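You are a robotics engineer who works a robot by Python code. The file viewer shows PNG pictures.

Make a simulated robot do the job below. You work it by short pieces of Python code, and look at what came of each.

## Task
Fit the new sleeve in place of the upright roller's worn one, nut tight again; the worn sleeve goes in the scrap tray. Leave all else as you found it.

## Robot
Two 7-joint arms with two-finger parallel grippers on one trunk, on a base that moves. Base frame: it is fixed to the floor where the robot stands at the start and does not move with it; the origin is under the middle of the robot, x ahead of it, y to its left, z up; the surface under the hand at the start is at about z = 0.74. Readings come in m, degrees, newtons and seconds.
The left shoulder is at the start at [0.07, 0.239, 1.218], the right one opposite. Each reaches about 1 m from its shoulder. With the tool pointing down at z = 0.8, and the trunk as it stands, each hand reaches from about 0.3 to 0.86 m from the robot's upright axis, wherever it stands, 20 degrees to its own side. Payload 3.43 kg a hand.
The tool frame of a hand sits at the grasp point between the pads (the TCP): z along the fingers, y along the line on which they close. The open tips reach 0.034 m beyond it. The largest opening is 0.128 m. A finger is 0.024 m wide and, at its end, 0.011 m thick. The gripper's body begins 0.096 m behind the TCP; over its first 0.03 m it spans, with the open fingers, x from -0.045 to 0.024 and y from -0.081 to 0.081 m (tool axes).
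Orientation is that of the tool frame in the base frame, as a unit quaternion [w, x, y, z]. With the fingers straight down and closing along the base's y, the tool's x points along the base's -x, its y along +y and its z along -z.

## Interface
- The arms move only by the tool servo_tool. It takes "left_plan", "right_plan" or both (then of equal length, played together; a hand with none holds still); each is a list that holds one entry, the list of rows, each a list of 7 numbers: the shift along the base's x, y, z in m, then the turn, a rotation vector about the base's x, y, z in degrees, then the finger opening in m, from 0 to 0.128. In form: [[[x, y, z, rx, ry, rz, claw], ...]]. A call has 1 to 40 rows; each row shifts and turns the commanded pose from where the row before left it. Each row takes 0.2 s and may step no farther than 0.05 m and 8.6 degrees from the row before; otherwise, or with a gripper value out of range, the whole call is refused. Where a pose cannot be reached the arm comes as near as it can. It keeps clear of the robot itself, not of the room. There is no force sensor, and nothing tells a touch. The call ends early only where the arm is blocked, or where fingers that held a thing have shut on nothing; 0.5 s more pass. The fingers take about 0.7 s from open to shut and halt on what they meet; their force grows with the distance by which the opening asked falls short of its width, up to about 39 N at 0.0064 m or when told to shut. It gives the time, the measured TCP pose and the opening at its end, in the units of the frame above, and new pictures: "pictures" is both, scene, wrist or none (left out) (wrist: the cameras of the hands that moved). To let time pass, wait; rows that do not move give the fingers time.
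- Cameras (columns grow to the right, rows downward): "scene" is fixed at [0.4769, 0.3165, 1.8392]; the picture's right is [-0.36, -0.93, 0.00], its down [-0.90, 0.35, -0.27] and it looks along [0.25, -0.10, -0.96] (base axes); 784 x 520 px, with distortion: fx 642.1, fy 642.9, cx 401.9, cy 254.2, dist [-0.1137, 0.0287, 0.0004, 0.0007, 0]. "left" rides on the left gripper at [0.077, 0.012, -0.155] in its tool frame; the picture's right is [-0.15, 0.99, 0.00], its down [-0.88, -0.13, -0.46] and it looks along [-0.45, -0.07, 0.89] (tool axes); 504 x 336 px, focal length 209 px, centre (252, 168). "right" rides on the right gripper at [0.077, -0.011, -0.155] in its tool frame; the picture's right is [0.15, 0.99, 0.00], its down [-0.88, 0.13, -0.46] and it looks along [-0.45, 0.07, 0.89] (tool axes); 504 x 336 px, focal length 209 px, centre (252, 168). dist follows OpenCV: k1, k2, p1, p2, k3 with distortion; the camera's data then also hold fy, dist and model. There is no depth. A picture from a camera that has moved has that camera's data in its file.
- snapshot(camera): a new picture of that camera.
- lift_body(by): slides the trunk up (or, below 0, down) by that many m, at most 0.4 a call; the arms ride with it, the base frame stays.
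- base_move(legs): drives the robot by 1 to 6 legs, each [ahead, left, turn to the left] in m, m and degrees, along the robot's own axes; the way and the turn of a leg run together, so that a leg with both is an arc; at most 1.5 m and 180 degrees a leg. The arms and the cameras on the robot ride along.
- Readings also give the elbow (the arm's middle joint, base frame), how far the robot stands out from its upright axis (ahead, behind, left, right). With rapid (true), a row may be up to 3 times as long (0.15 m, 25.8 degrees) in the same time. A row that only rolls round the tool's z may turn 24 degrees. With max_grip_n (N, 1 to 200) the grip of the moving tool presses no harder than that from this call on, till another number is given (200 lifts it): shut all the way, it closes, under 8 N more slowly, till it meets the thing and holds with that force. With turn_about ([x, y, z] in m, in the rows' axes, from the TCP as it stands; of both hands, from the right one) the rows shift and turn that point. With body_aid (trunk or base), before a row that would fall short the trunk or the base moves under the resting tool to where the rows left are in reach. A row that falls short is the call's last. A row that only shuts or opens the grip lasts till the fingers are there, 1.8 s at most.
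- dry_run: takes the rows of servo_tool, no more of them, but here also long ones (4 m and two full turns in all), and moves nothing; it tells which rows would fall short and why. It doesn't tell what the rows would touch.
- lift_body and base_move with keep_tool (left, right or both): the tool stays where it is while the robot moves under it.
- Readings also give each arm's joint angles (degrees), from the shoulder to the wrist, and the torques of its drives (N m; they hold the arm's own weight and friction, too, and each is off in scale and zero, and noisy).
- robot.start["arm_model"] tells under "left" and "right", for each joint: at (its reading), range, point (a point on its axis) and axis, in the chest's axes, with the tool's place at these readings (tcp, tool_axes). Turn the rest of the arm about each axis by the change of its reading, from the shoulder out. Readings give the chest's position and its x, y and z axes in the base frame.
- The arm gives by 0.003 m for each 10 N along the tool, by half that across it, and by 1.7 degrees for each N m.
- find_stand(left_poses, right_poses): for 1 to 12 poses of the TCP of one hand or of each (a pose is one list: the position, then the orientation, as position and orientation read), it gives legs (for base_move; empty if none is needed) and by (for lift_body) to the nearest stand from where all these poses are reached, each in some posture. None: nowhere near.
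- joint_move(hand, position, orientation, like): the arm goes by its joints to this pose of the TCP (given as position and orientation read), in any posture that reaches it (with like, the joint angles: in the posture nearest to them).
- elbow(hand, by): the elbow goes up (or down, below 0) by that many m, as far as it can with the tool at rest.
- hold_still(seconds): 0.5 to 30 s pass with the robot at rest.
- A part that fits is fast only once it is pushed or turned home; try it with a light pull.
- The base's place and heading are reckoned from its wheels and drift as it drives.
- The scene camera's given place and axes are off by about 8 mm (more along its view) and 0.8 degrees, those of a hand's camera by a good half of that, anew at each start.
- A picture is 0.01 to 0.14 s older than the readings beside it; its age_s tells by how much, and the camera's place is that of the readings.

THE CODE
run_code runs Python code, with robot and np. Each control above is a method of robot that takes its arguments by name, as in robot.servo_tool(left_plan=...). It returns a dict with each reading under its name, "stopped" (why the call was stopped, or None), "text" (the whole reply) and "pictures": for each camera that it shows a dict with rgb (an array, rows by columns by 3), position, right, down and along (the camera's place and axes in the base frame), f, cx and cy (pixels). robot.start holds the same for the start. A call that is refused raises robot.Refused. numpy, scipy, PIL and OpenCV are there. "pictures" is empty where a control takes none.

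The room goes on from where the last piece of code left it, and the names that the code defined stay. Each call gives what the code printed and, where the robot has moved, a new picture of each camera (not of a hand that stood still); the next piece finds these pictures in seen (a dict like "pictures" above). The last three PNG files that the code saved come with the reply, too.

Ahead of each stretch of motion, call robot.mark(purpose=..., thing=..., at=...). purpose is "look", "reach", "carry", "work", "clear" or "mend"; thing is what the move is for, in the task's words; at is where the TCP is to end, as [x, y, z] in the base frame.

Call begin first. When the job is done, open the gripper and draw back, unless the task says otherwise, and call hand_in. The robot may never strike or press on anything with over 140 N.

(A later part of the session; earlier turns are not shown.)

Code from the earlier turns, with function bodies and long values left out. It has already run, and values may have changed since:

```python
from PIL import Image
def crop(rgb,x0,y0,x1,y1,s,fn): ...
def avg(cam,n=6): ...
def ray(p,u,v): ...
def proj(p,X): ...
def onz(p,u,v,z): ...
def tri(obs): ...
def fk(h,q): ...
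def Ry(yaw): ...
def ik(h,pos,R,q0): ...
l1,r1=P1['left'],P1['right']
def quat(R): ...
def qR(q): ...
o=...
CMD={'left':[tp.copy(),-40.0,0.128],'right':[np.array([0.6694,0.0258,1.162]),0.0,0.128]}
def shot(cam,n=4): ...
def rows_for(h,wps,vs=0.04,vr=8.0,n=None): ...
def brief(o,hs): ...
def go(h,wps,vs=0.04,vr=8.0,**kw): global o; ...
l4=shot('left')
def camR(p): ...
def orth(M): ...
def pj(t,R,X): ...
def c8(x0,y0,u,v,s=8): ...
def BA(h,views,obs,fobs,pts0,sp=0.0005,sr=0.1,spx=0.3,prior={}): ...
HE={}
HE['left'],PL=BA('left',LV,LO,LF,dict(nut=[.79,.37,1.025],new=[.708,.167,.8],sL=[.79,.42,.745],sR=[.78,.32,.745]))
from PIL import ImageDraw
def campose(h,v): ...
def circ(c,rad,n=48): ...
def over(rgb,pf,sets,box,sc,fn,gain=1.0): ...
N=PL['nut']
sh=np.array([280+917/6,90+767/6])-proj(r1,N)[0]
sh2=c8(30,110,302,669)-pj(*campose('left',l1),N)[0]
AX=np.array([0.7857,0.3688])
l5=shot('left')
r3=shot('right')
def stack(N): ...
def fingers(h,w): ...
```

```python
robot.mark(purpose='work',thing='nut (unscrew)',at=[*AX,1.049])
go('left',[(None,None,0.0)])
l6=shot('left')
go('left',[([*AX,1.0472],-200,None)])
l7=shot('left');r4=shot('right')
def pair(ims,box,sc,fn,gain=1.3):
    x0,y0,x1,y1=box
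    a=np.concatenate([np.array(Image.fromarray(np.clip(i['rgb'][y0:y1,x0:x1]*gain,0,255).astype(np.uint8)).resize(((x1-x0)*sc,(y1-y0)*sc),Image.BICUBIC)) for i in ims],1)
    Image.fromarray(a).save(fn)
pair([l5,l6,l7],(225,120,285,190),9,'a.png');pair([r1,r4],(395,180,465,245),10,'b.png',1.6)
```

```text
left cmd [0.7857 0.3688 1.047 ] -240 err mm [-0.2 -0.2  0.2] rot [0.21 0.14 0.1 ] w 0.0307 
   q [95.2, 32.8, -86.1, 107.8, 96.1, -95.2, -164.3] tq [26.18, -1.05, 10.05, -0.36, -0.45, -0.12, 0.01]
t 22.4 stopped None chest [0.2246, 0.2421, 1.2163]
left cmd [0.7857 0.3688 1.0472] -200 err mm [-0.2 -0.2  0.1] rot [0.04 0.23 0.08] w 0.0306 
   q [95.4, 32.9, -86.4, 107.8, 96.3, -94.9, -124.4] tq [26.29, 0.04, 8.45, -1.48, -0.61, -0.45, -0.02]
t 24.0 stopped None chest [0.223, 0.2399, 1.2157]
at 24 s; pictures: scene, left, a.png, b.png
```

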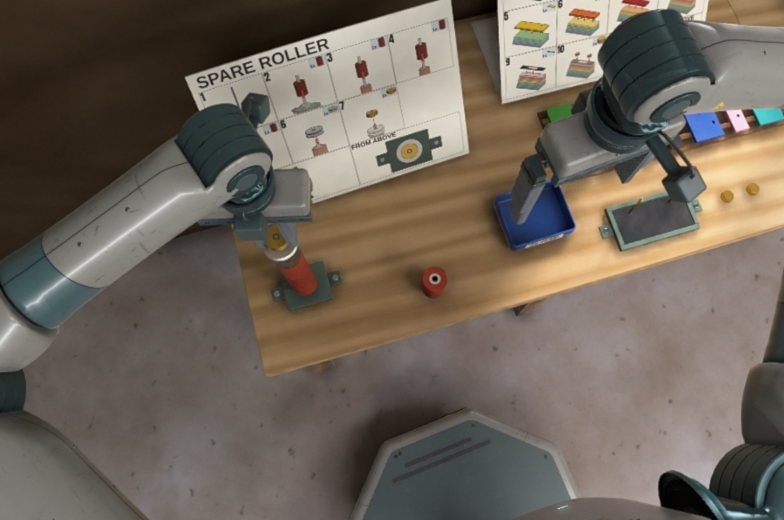

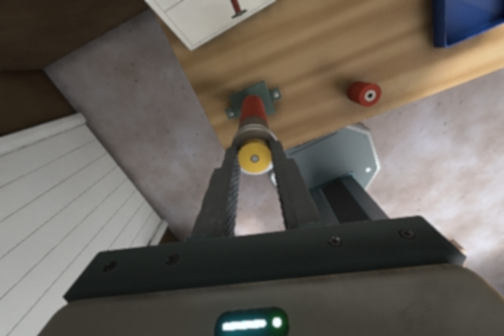

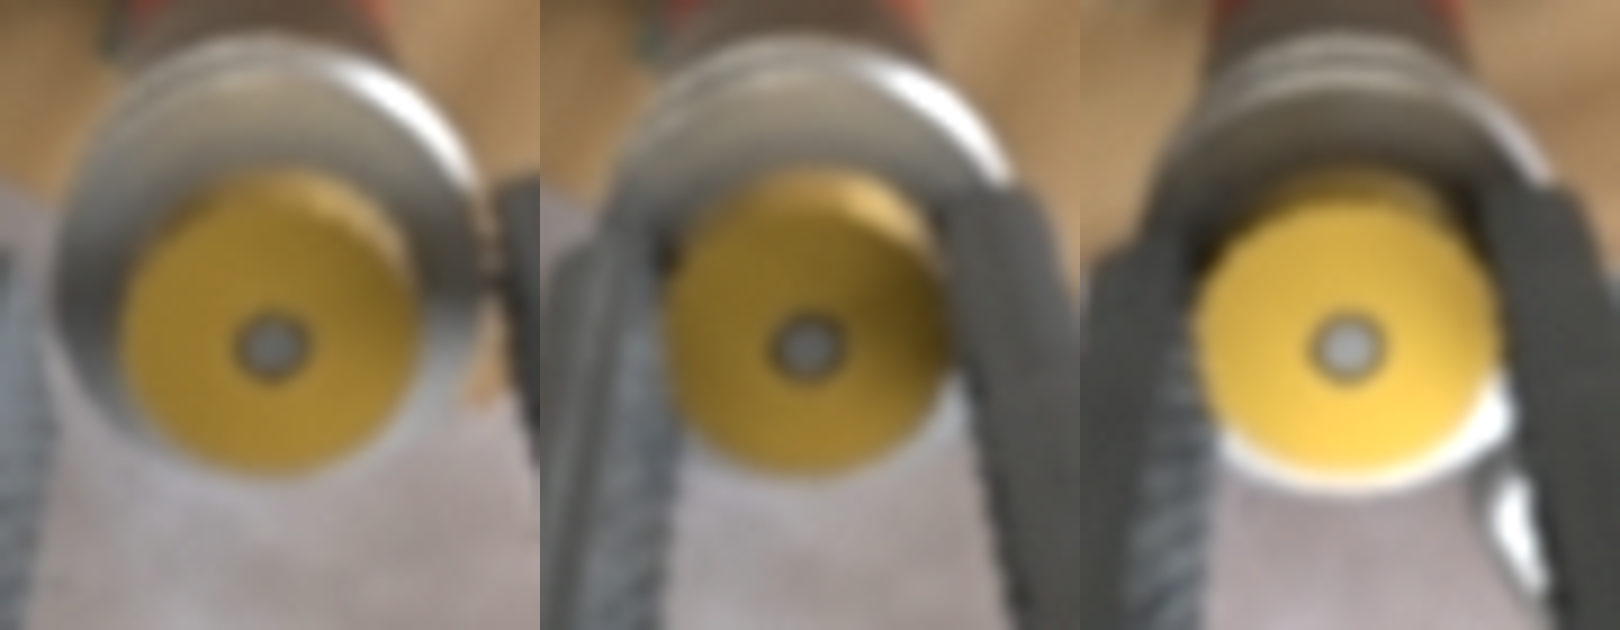

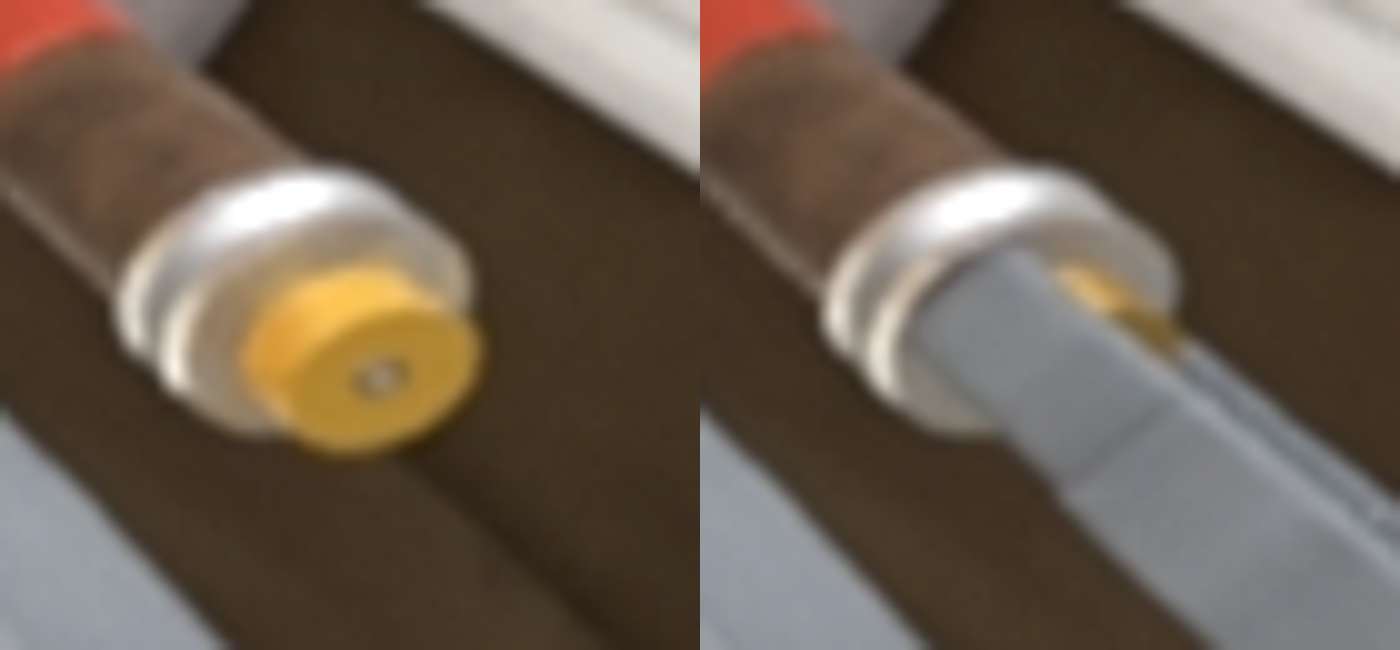

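```python
try:
    go('left',[([*AX,1.048],-60,None)],vr=20)
except robot.Refused as e:
    print('refused',e); go('left',[([*AX,1.048],-192,None)]); go('left',[(None,-60,None)],vr=20)
l8=shot('left');r5=shot('right')
pair([l6,l7,l8],(225,120,285,190),9,'a.png');pair([r1,r5],(395,180,465,245),10,'b.png',1.6)
print(l6['position'][2],l7['position'][2],l8['position'][2])
```

```text
left cmd [0.7857 0.3688 1.048 ] -60 err mm [-0.2 -0.2 -0.2] rot [-0.21 -0.14  0.41] w 0.0306 
   q [100.0, 33.1, -92.9, 108.1, 98.6, -89.6, 15.2] tq [26.78, -0.64, 9.39, -1.78, -0.62, -0.41, 0.03]
t 25.9 stopped None chest [0.2249, 0.2418, 1.218]
1.2028 1.2037 1.2023
at 26 s; pictures: scene, left, a.png, b.png
```

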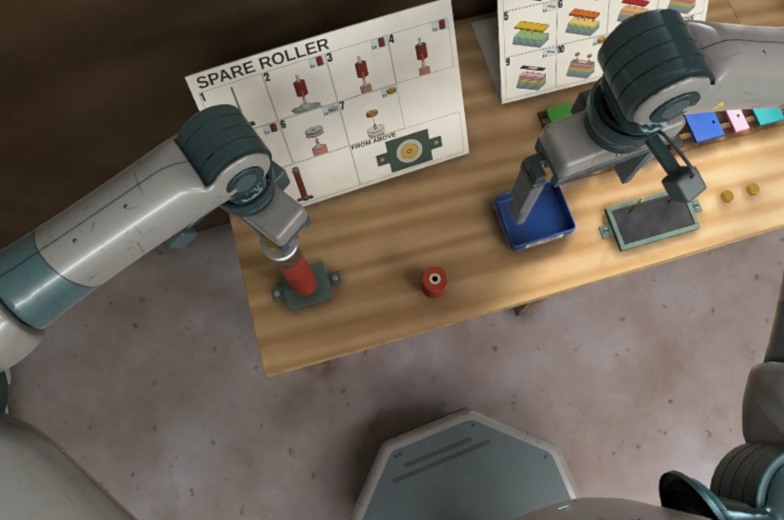

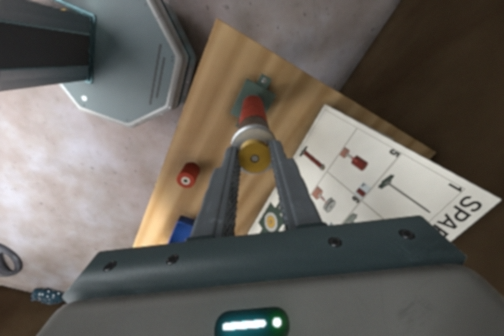

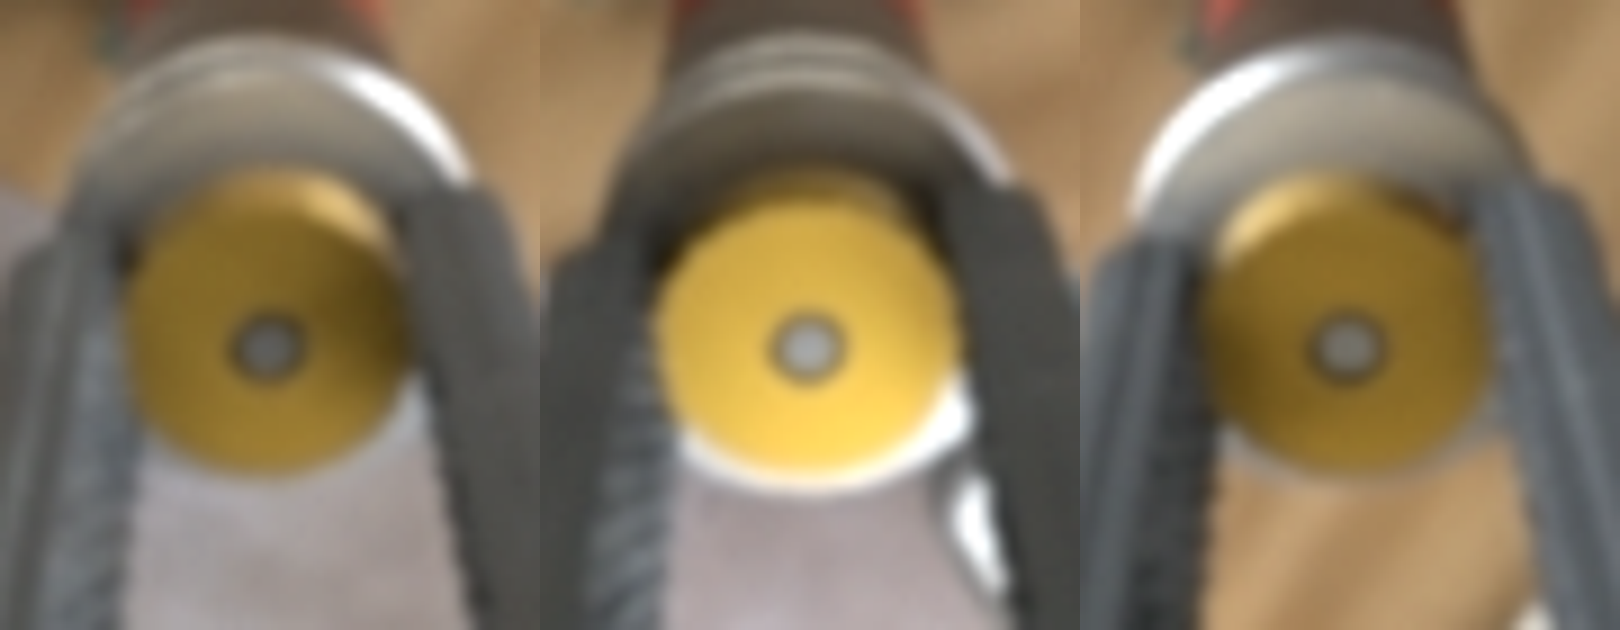

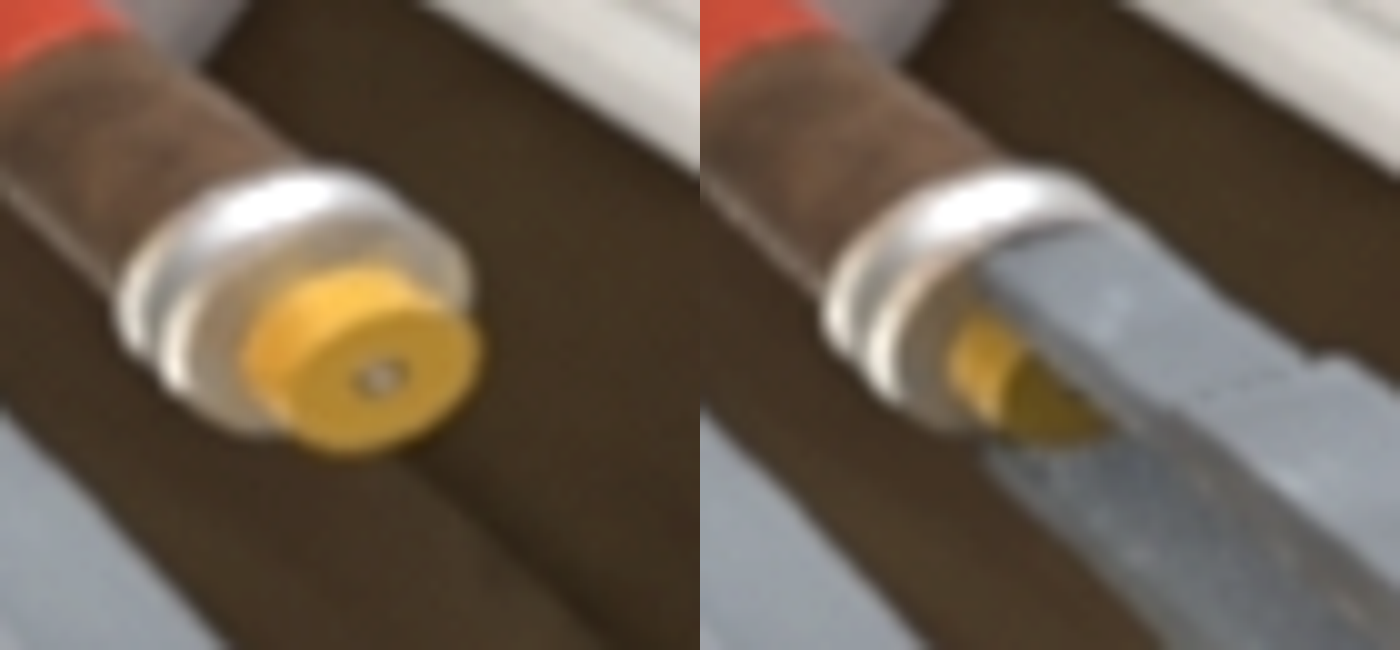

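```python
go('left',[([*AX,1.0498],90,None)],vr=20)
l9=shot('left');r6=shot('right')
pair([l6,l8,l9],(225,120,285,190),9,'a.png');pair([r1,r6],(395,180,465,245),10,'b.png',1.6)
print(l9['position'][2])
```

```text
left cmd [0.7857 0.3688 1.0498] 90 err mm [-0.6 -0.5 -1. ] rot [0. 0. 0.] w 0.0306 
   q [106.8, 32.3, -102.0, 108.1, 102.4, -82.9, 163.6] tq [28.03, -0.52, 9.95, -2.76, -0.71, -0.53, 0.01]
t 28.1 stopped None chest [0.2247, 0.2417, 1.2178]
1.2051
at 28 s; pictures: scene, left, a.png, b.png
```

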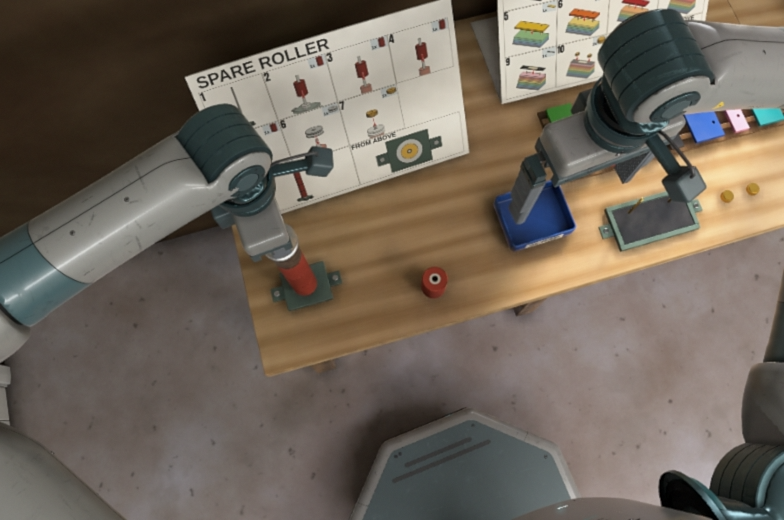

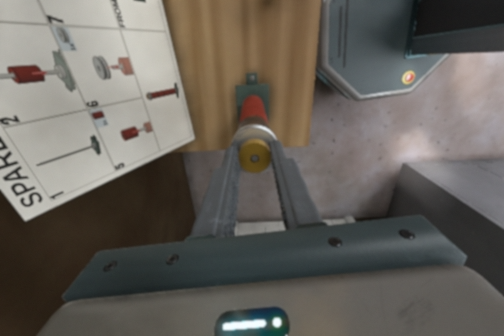

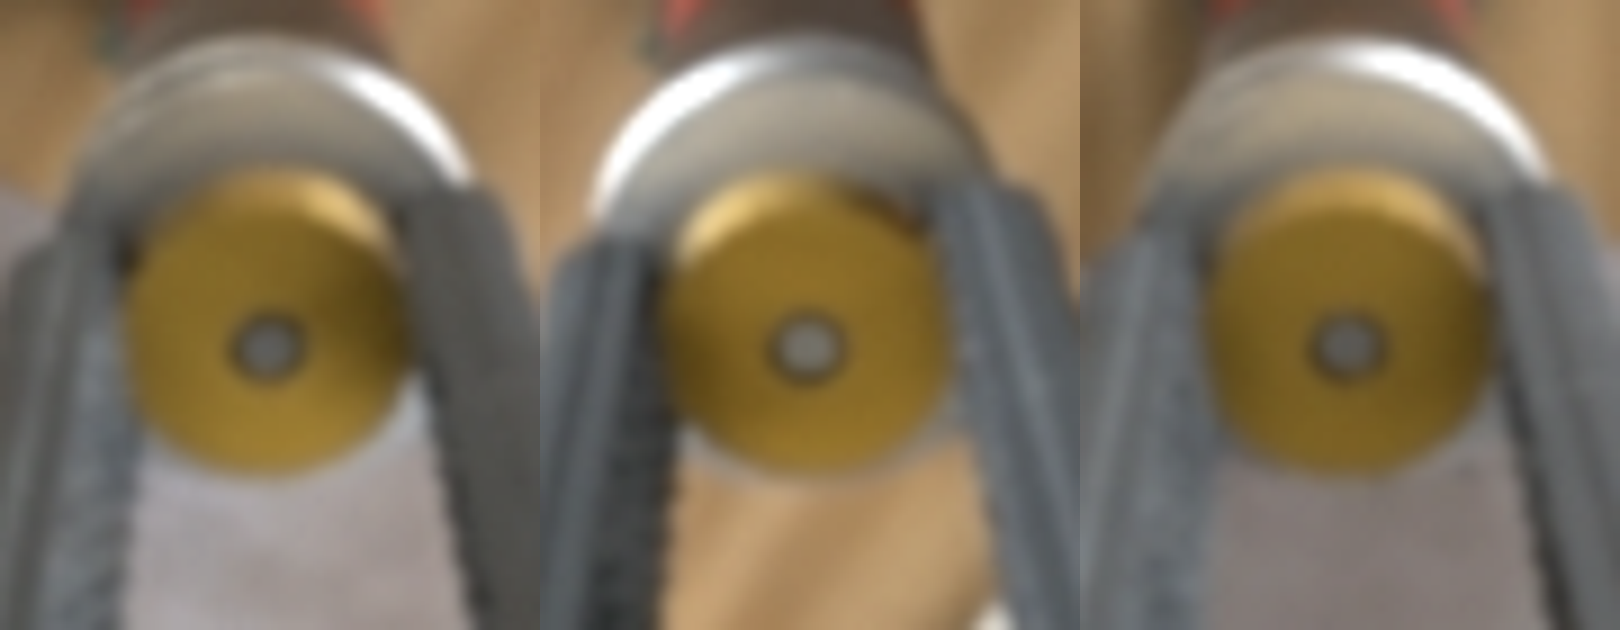

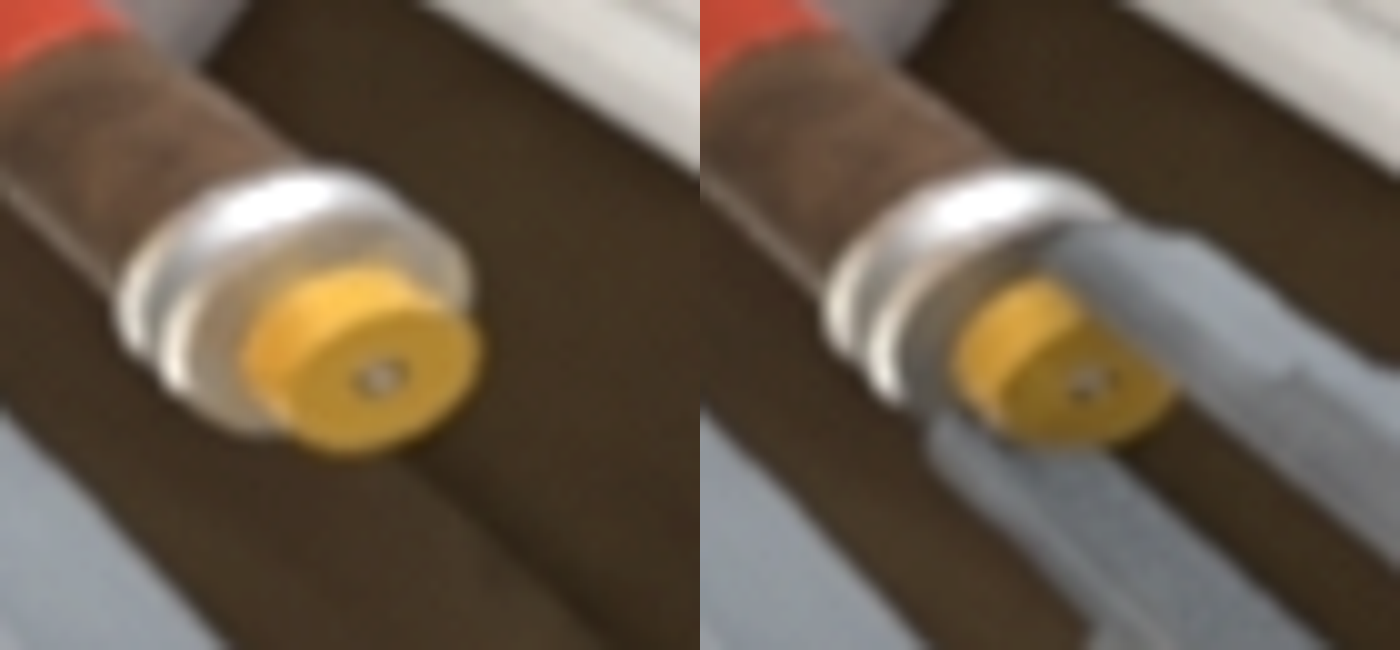

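```python
go('left',[([*AX,1.0523],None,None)])
l10=shot('left');r7=shot('right')
pair([l9,l10],(225,120,285,190),9,'a.png');pair([r6,r7],(395,180,465,245),10,'b.png',1.6)
print(l10['position'][2])
```

```text
left cmd [0.7857 0.3688 1.0523] 90 err mm [-0.6 -0.5 -3.5] rot [0.   0.   0.16] w 0.0306 
   q [106.8, 32.3, -102.0, 108.1, 102.4, -82.9, 163.8] tq [29.49, -0.04, 11.47, -3.21, -0.63, -0.86, -0.09]
t 28.5 stopped None chest [0.2248, 0.2417, 1.2177]
1.2051
at 29 s; pictures: scene, a.png, b.png
```

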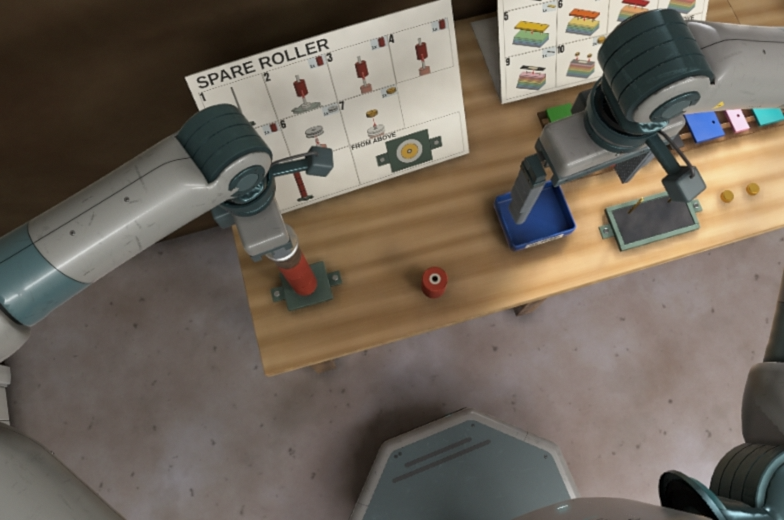

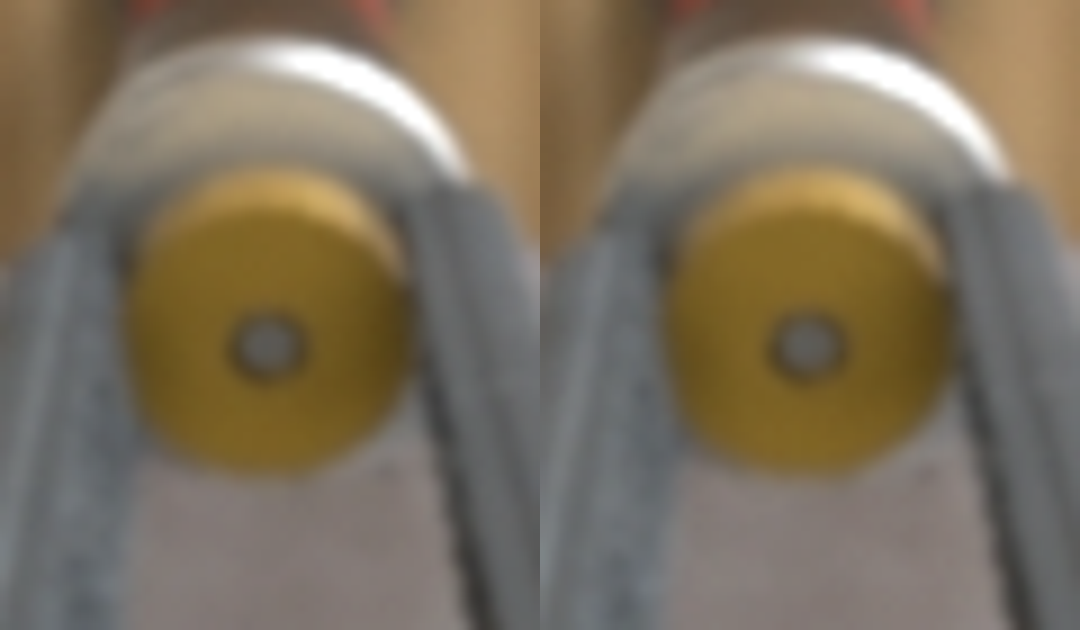

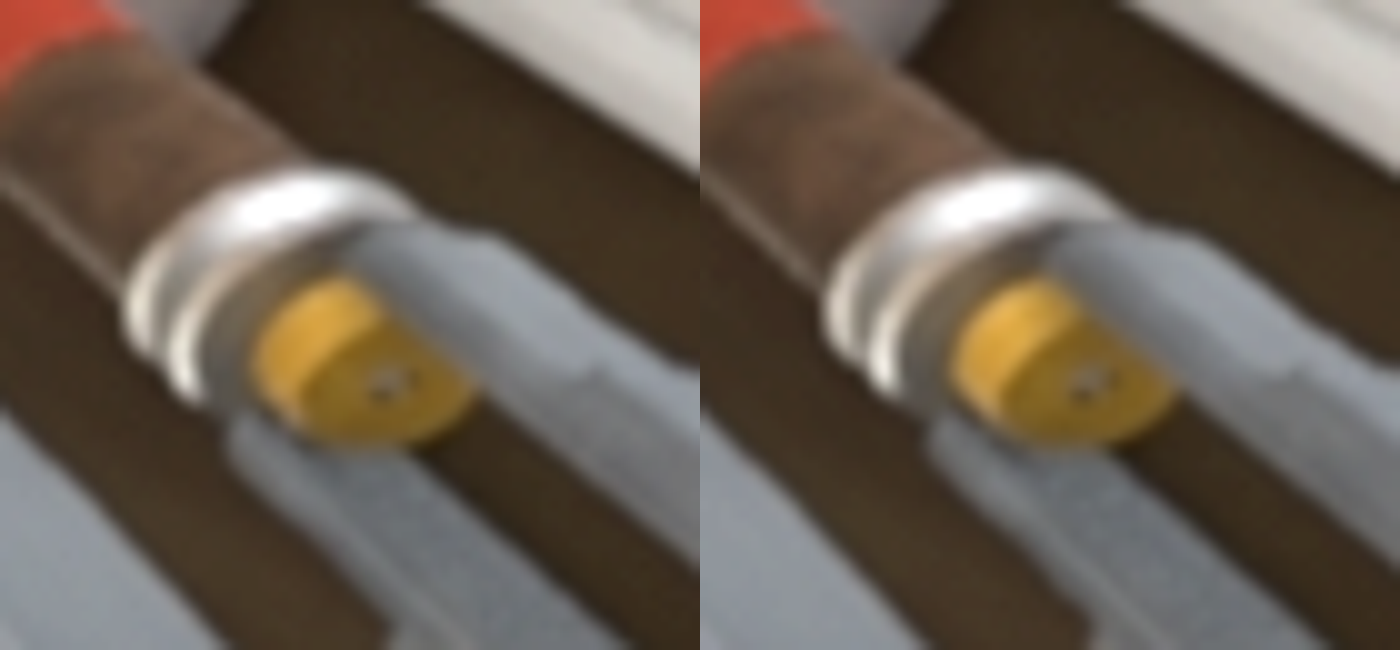

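```python
robot.mark(purpose='work',thing='nut (unscrew)',at=[*AX,1.052])
go('left',[([*AX,1.0482],None,None),(None,None,0.046),(None,-240,None)],vr=23)
l11=shot('left');r8=shot('right')
go('left',[(None,None,0.0),([*AX,1.0500],-20,None),([*AX,1.0530],90,None)],vr=22)
l12=shot('left');r9=shot('right')
pair([l5,l11,l12],(225,120,285,190),9,'a.png');pair([r7,r9],(395,180,465,245),10,'b.png',1.6)
print(l12['position'][2])
```

```text
left cmd [0.7857 0.3688 1.0482] -240 err mm [-0.1  0.8 -0.5] rot [ 0.2  -0.11 -0.16] w 0.0457 
   q [94.4, 32.9, -85.1, 108.0, 95.5, -95.8, -164.5] tq [25.53, -1.77, 9.77, -0.52, -0.02, -0.07, -0.05]
t 32.7 stopped None chest [0.2249, 0.2422, 1.2173]
left cmd [0.7857 0.3688 1.053 ] 90 err mm [ 0.7  0.6 -4.5] rot [ 0.16 -0.   -0.16] w 0.0287 
   q [107.2, 32.2, -102.4, 108.1, 102.7, -82.8, 163.5] tq [32.01, -1.36, 13.44, -3.5, -0.53, -0.08, 0.01]
t 36.8 stopped None chest [0.2249, 0.2415, 1.2166]
1.2045
at 37 s; pictures: scene, a.png, b.png
```

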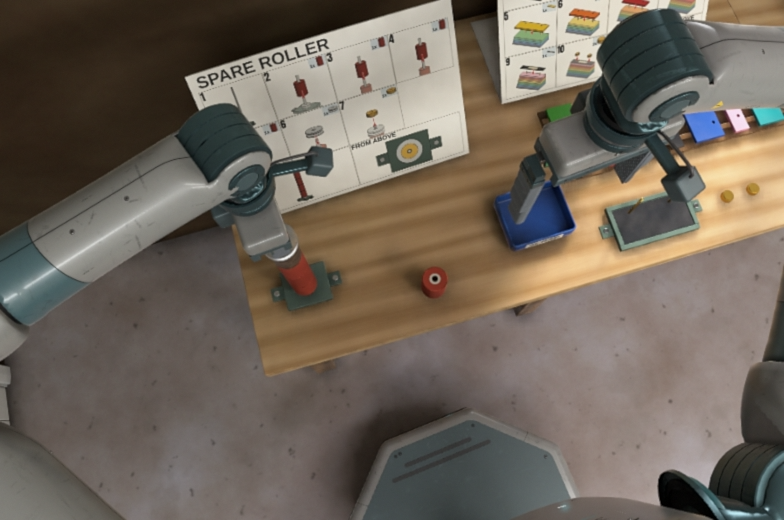

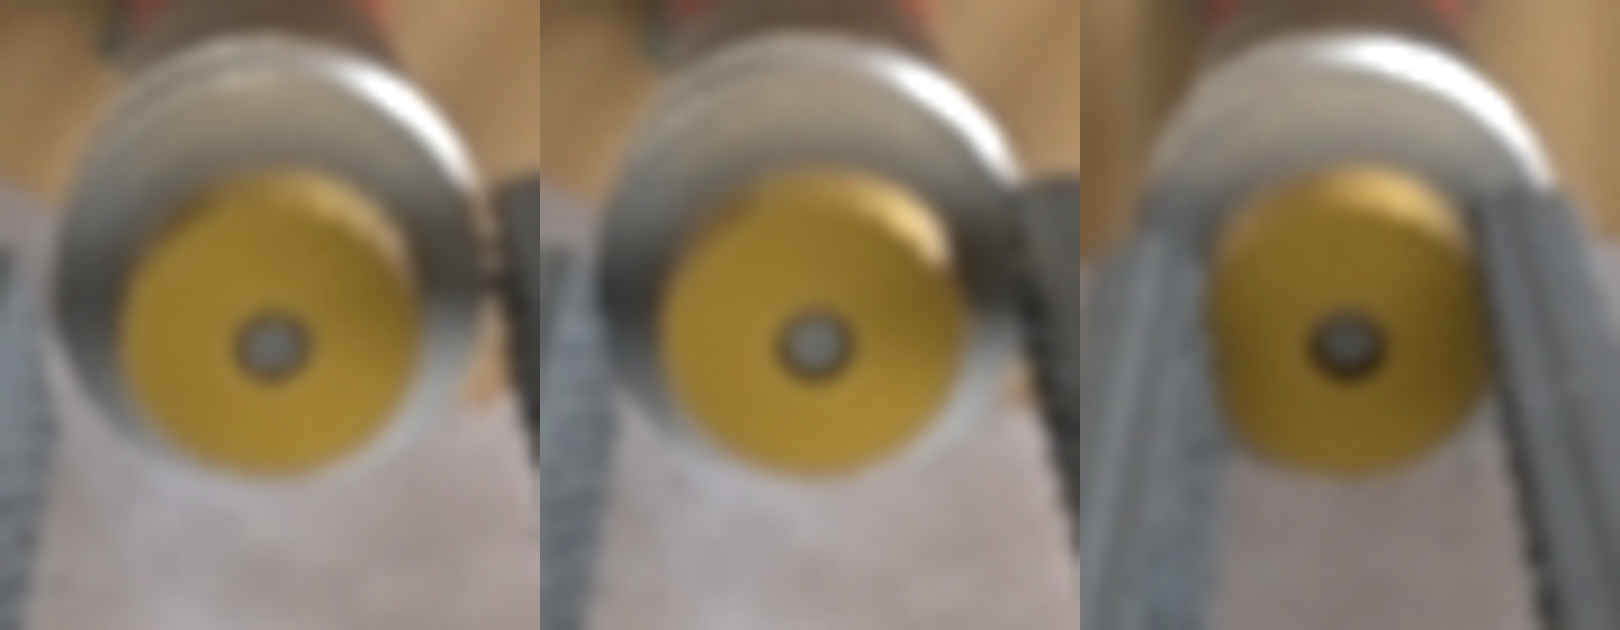

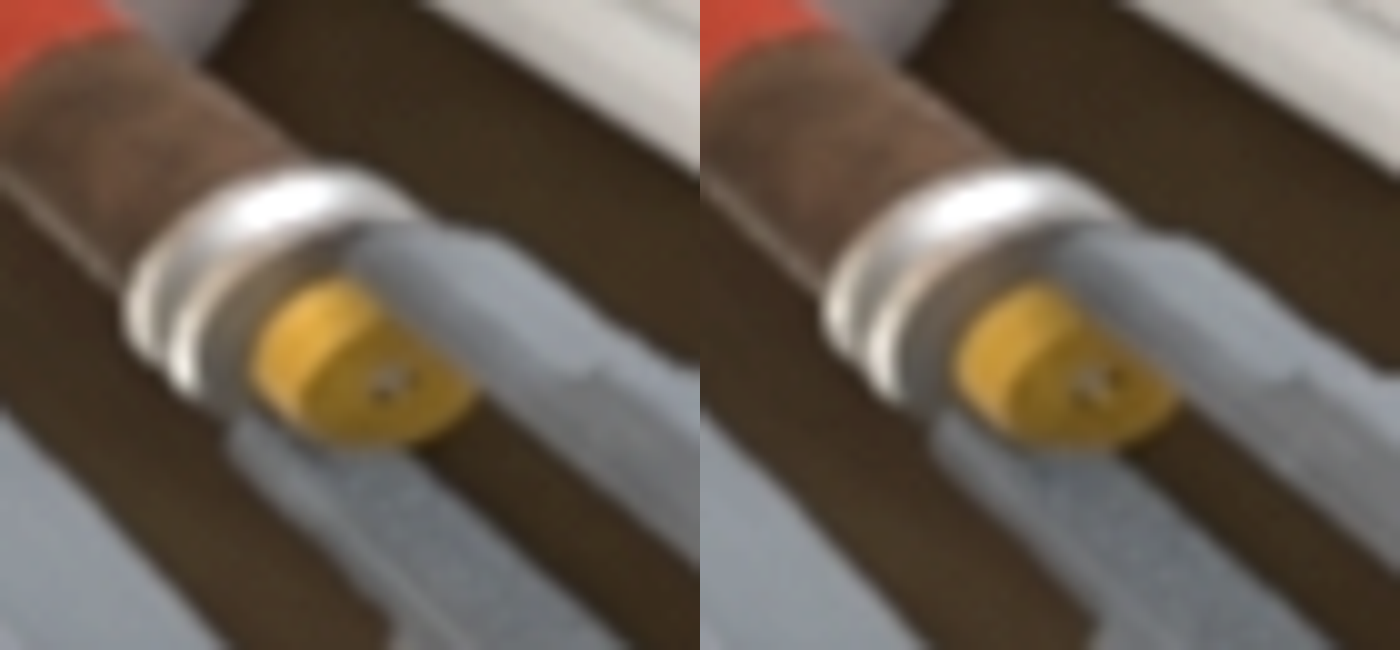

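```python
def ycent(v,box=(412,200,450,232)):
    x0,y0,x1,y1=box;a=v['rgb'][y0:y1,x0:x1].astype(float)
    m=np.clip(((a[...,0]-a[...,2])/(a[...,0]+10)-0.3)/0.3,0,1)
    yy,xx=np.mgrid[y0:y1,x0:x1];return np.array([(m*xx).sum(),(m*yy).sum()])/m.sum(),m.sum()
print('px per mm',proj(r1,N+[0,0,.001])-proj(r1,N),ycent(r6),ycent(r7),ycent(r9))
def unscrew(z0):
    robot.mark(purpose='work',thing='nut (unscrew)',at=[*AX,z0+0.004])
    go('left',[([*AX,z0],None,None),(None,None,0.044),(None,-240,None),(None,None,None),(None,None,0.0),([*AX,z0+0.0012],2,None),([*AX,z0+0.004],90,None)],vr=23)
    a,b=shot('left'),shot('right');print(a['position'][2],ycent(b));return a,b
l13,r10=unscrew(1.0488)
pair([l9,l12,l13],(225,120,285,190),9,'a.png');pair([r9,r10],(395,180,465,245),10,'b.png',1.6)
```

```text
px per mm [[0.4276 0.3648]] (array([430.6811, 217.4162]), np.float64(267.5255225509437)) (array([430.5483, 217.5124]), np.float64(264.45872844997416)) (array([430.8185, 217.8538]), np.float64(255.57620089773727))
left cmd [0.7857 0.3688 1.0528] 90 err mm [ 0.7  0.9 -2.2] rot [-0.08  0.24 -0.16] w 0.0309 
   q [106.7, 32.3, -101.5, 107.9, 102.6, -83.4, 163.4] tq [30.52, -1.13, 12.6, -2.88, -0.52, 0.05, 0.0]
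t 44.9 stopped None chest [0.2246, 0.2415, 1.2168]
1.2053 (array([431.3914, 217.9462]), np.float64(285.9703675344358))
at 45 s; pictures: scene, a.png, b.png
```

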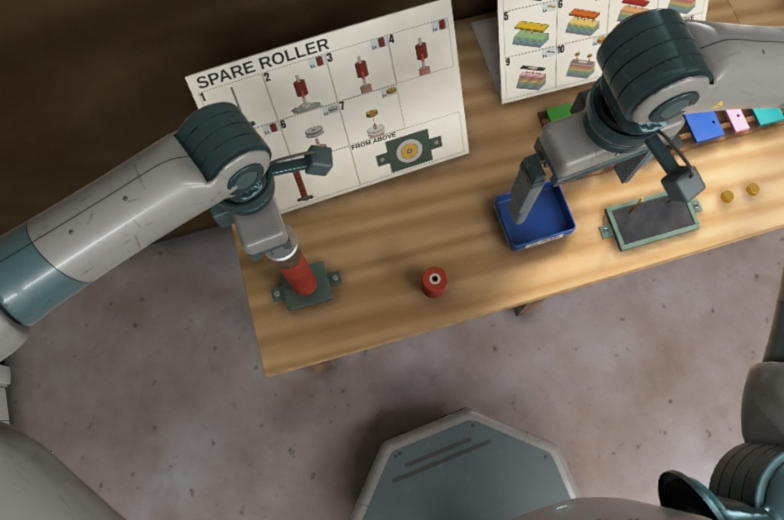

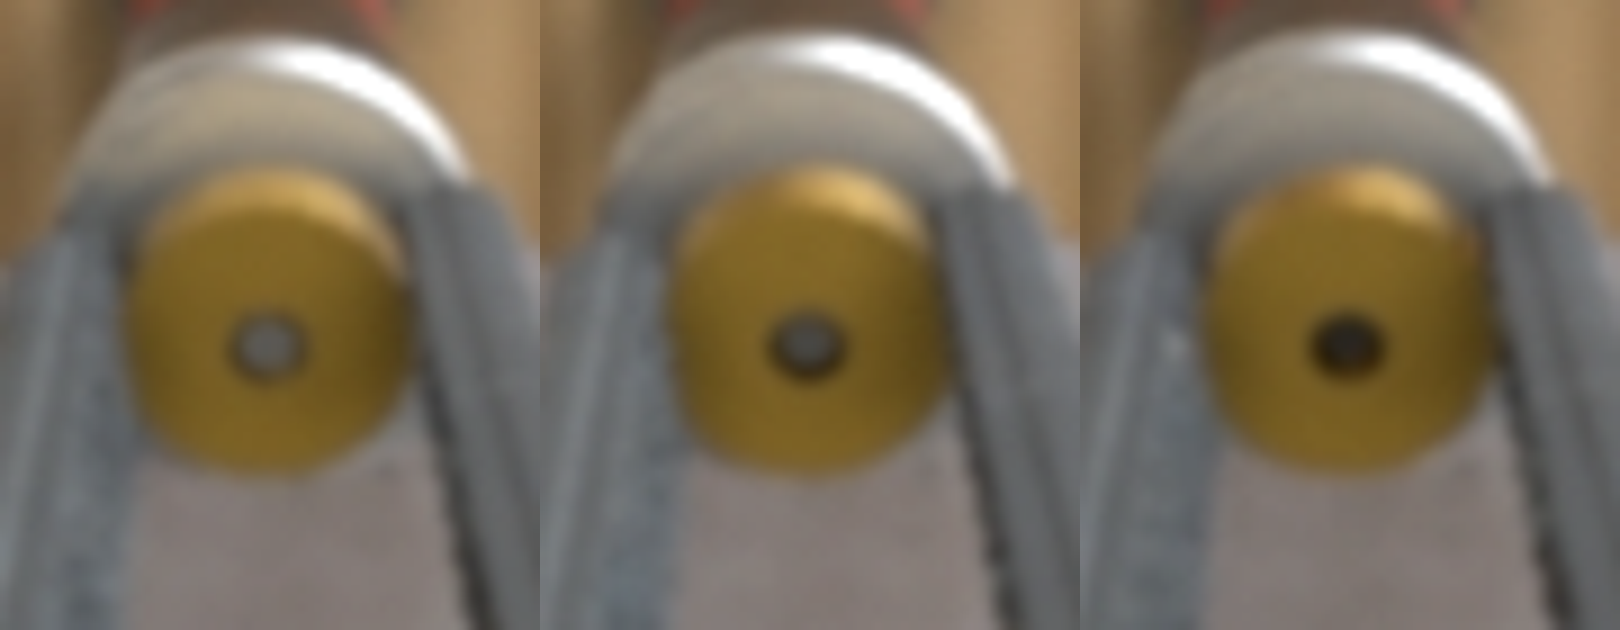

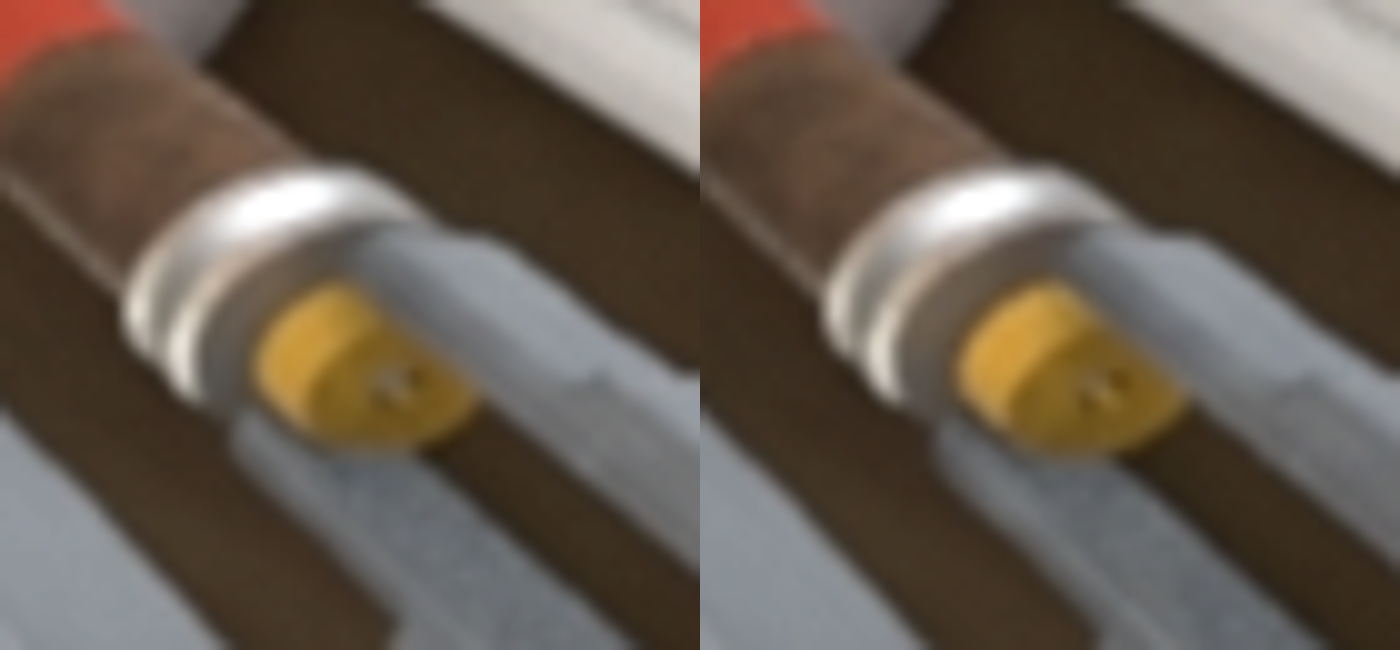

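```python
k=3;hist=[]
while k<6:
    a,b=unscrew(1.047+0.00092*k);k+=1;hist.append((a,b))
    tq=o['left_joint torques'];ez=(o['left_position'][2]+a['position'][2]-0.155)/2-CMD['left'][0][2]
    print('stroke',k,'ez',ez,tq[0]+tq[2])
    if o['stopped'] or ez>-0.0014 or tq[0]+tq[2]<39.5: break
pair([l13]+[h[0] for h in hist][-2:],(225,120,285,190),9,'a.png');pair([r10,hist[-1][1]],(395,180,465,245),10,'b.png',1.6)
```

```text
left cmd [0.7857 0.3688 1.0538] 90 err mm [-0.9 -1.3 -2.7] rot [-0.32  0.    0.  ] w 0.0305 
   q [106.6, 32.5, -101.3, 108.1, 102.4, -83.3, 163.7] tq [28.43, -0.24, 10.37, -2.51, -0.59, -0.64, -0.03]
t 53.1 stopped None chest [0.2245, 0.2408, 1.2172]
1.2082 (array([431.8684, 218.446 ]), np.float64(276.20035549785143))
stroke 4 ez -0.0016100000000001113 38.8
at 53 s; pictures: scene, a.png, b.png
```

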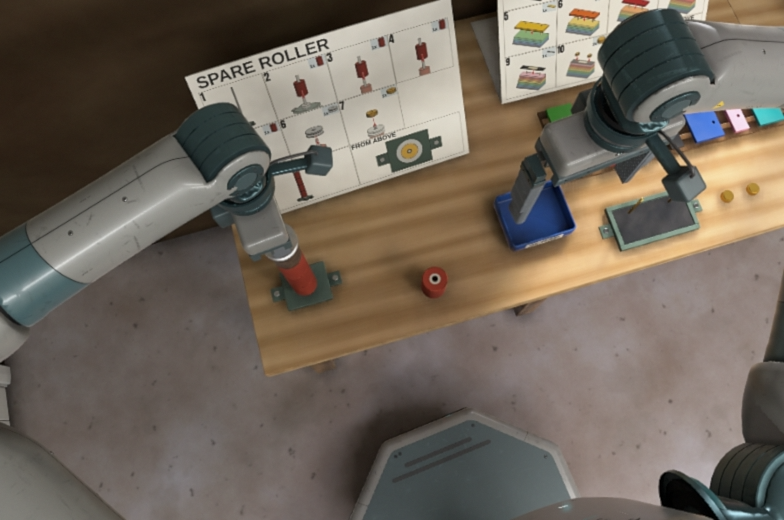

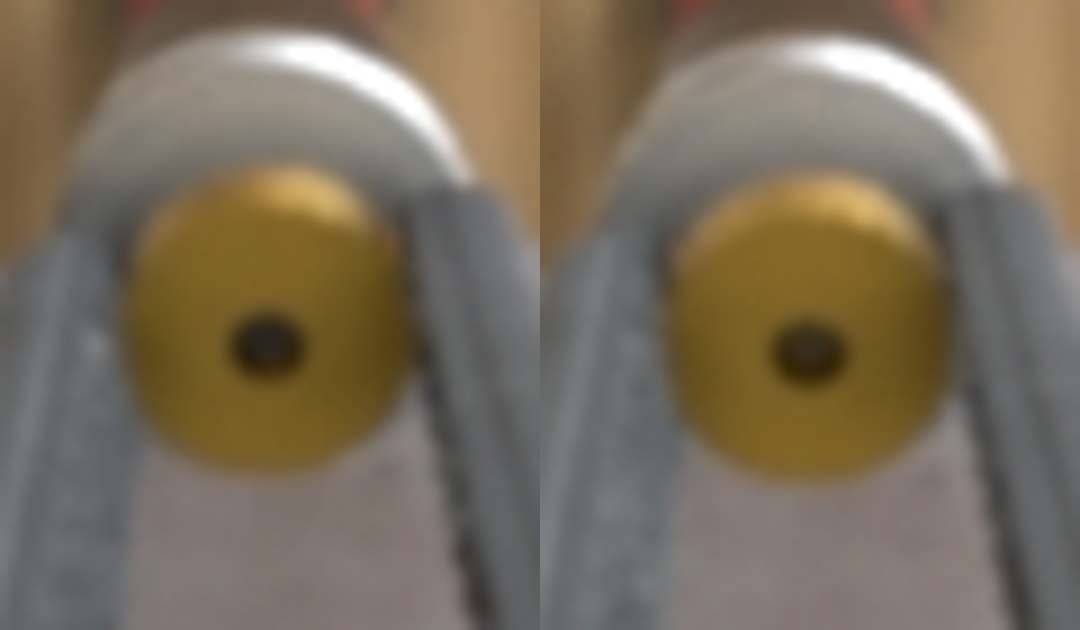

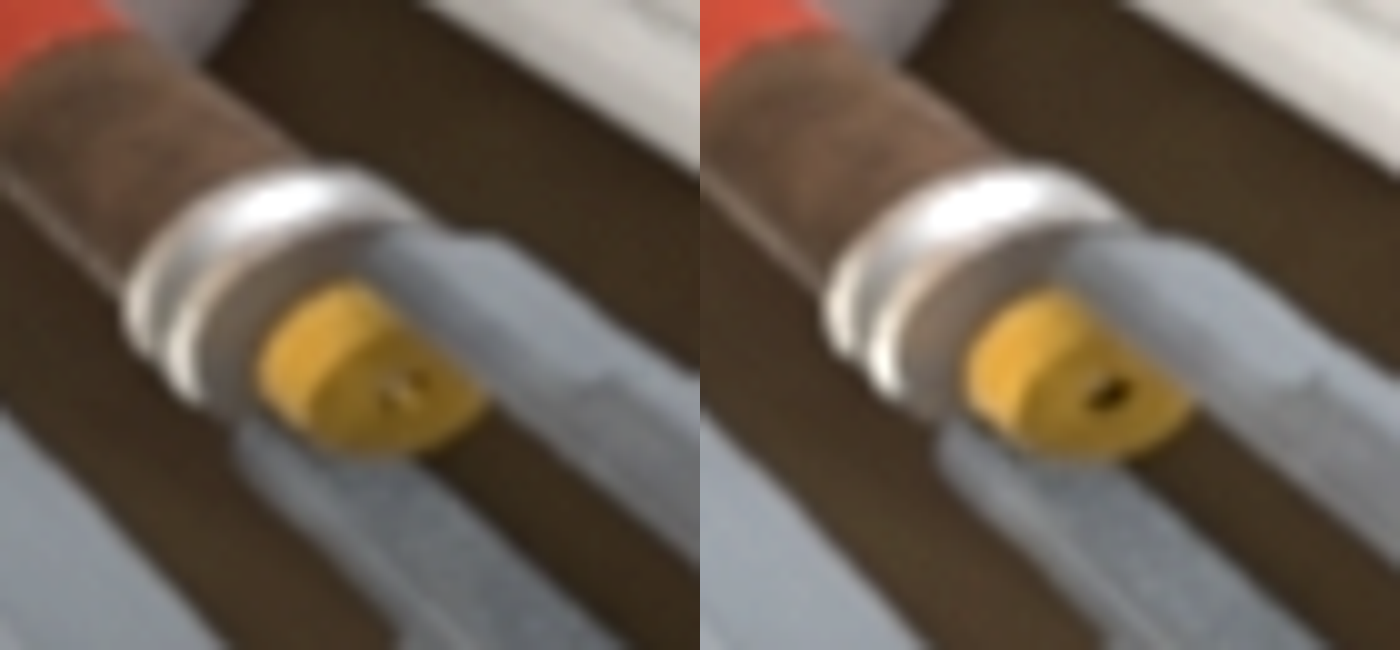

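```python
l14,r11=hist[-1]
go('left',[([*AX,1.0565],None,None)])
l15,r12=shot('left'),shot('right');print(l15['position'][2],ycent(r12))
pair([l14,l15],(225,120,285,190),9,'a.png');pair([r11,r12],(395,180,465,245),10,'b.png',1.6)
```

```text
left cmd [0.7857 0.3688 1.0565] 90 err mm [-0.9 -1.3 -5.4] rot [-0.24  0.08  0.  ] w 0.0305 
   q [106.6, 32.5, -101.2, 108.1, 102.5, -83.4, 163.7] tq [31.05, -0.2, 12.42, -3.27, -0.61, -0.87, -0.11]
t 53.5 stopped None chest [0.2248, 0.2409, 1.2172]
1.2079 (array([431.9029, 218.5281]), np.float64(274.9164577923906))
at 54 s; pictures: scene, a.png, b.png
```

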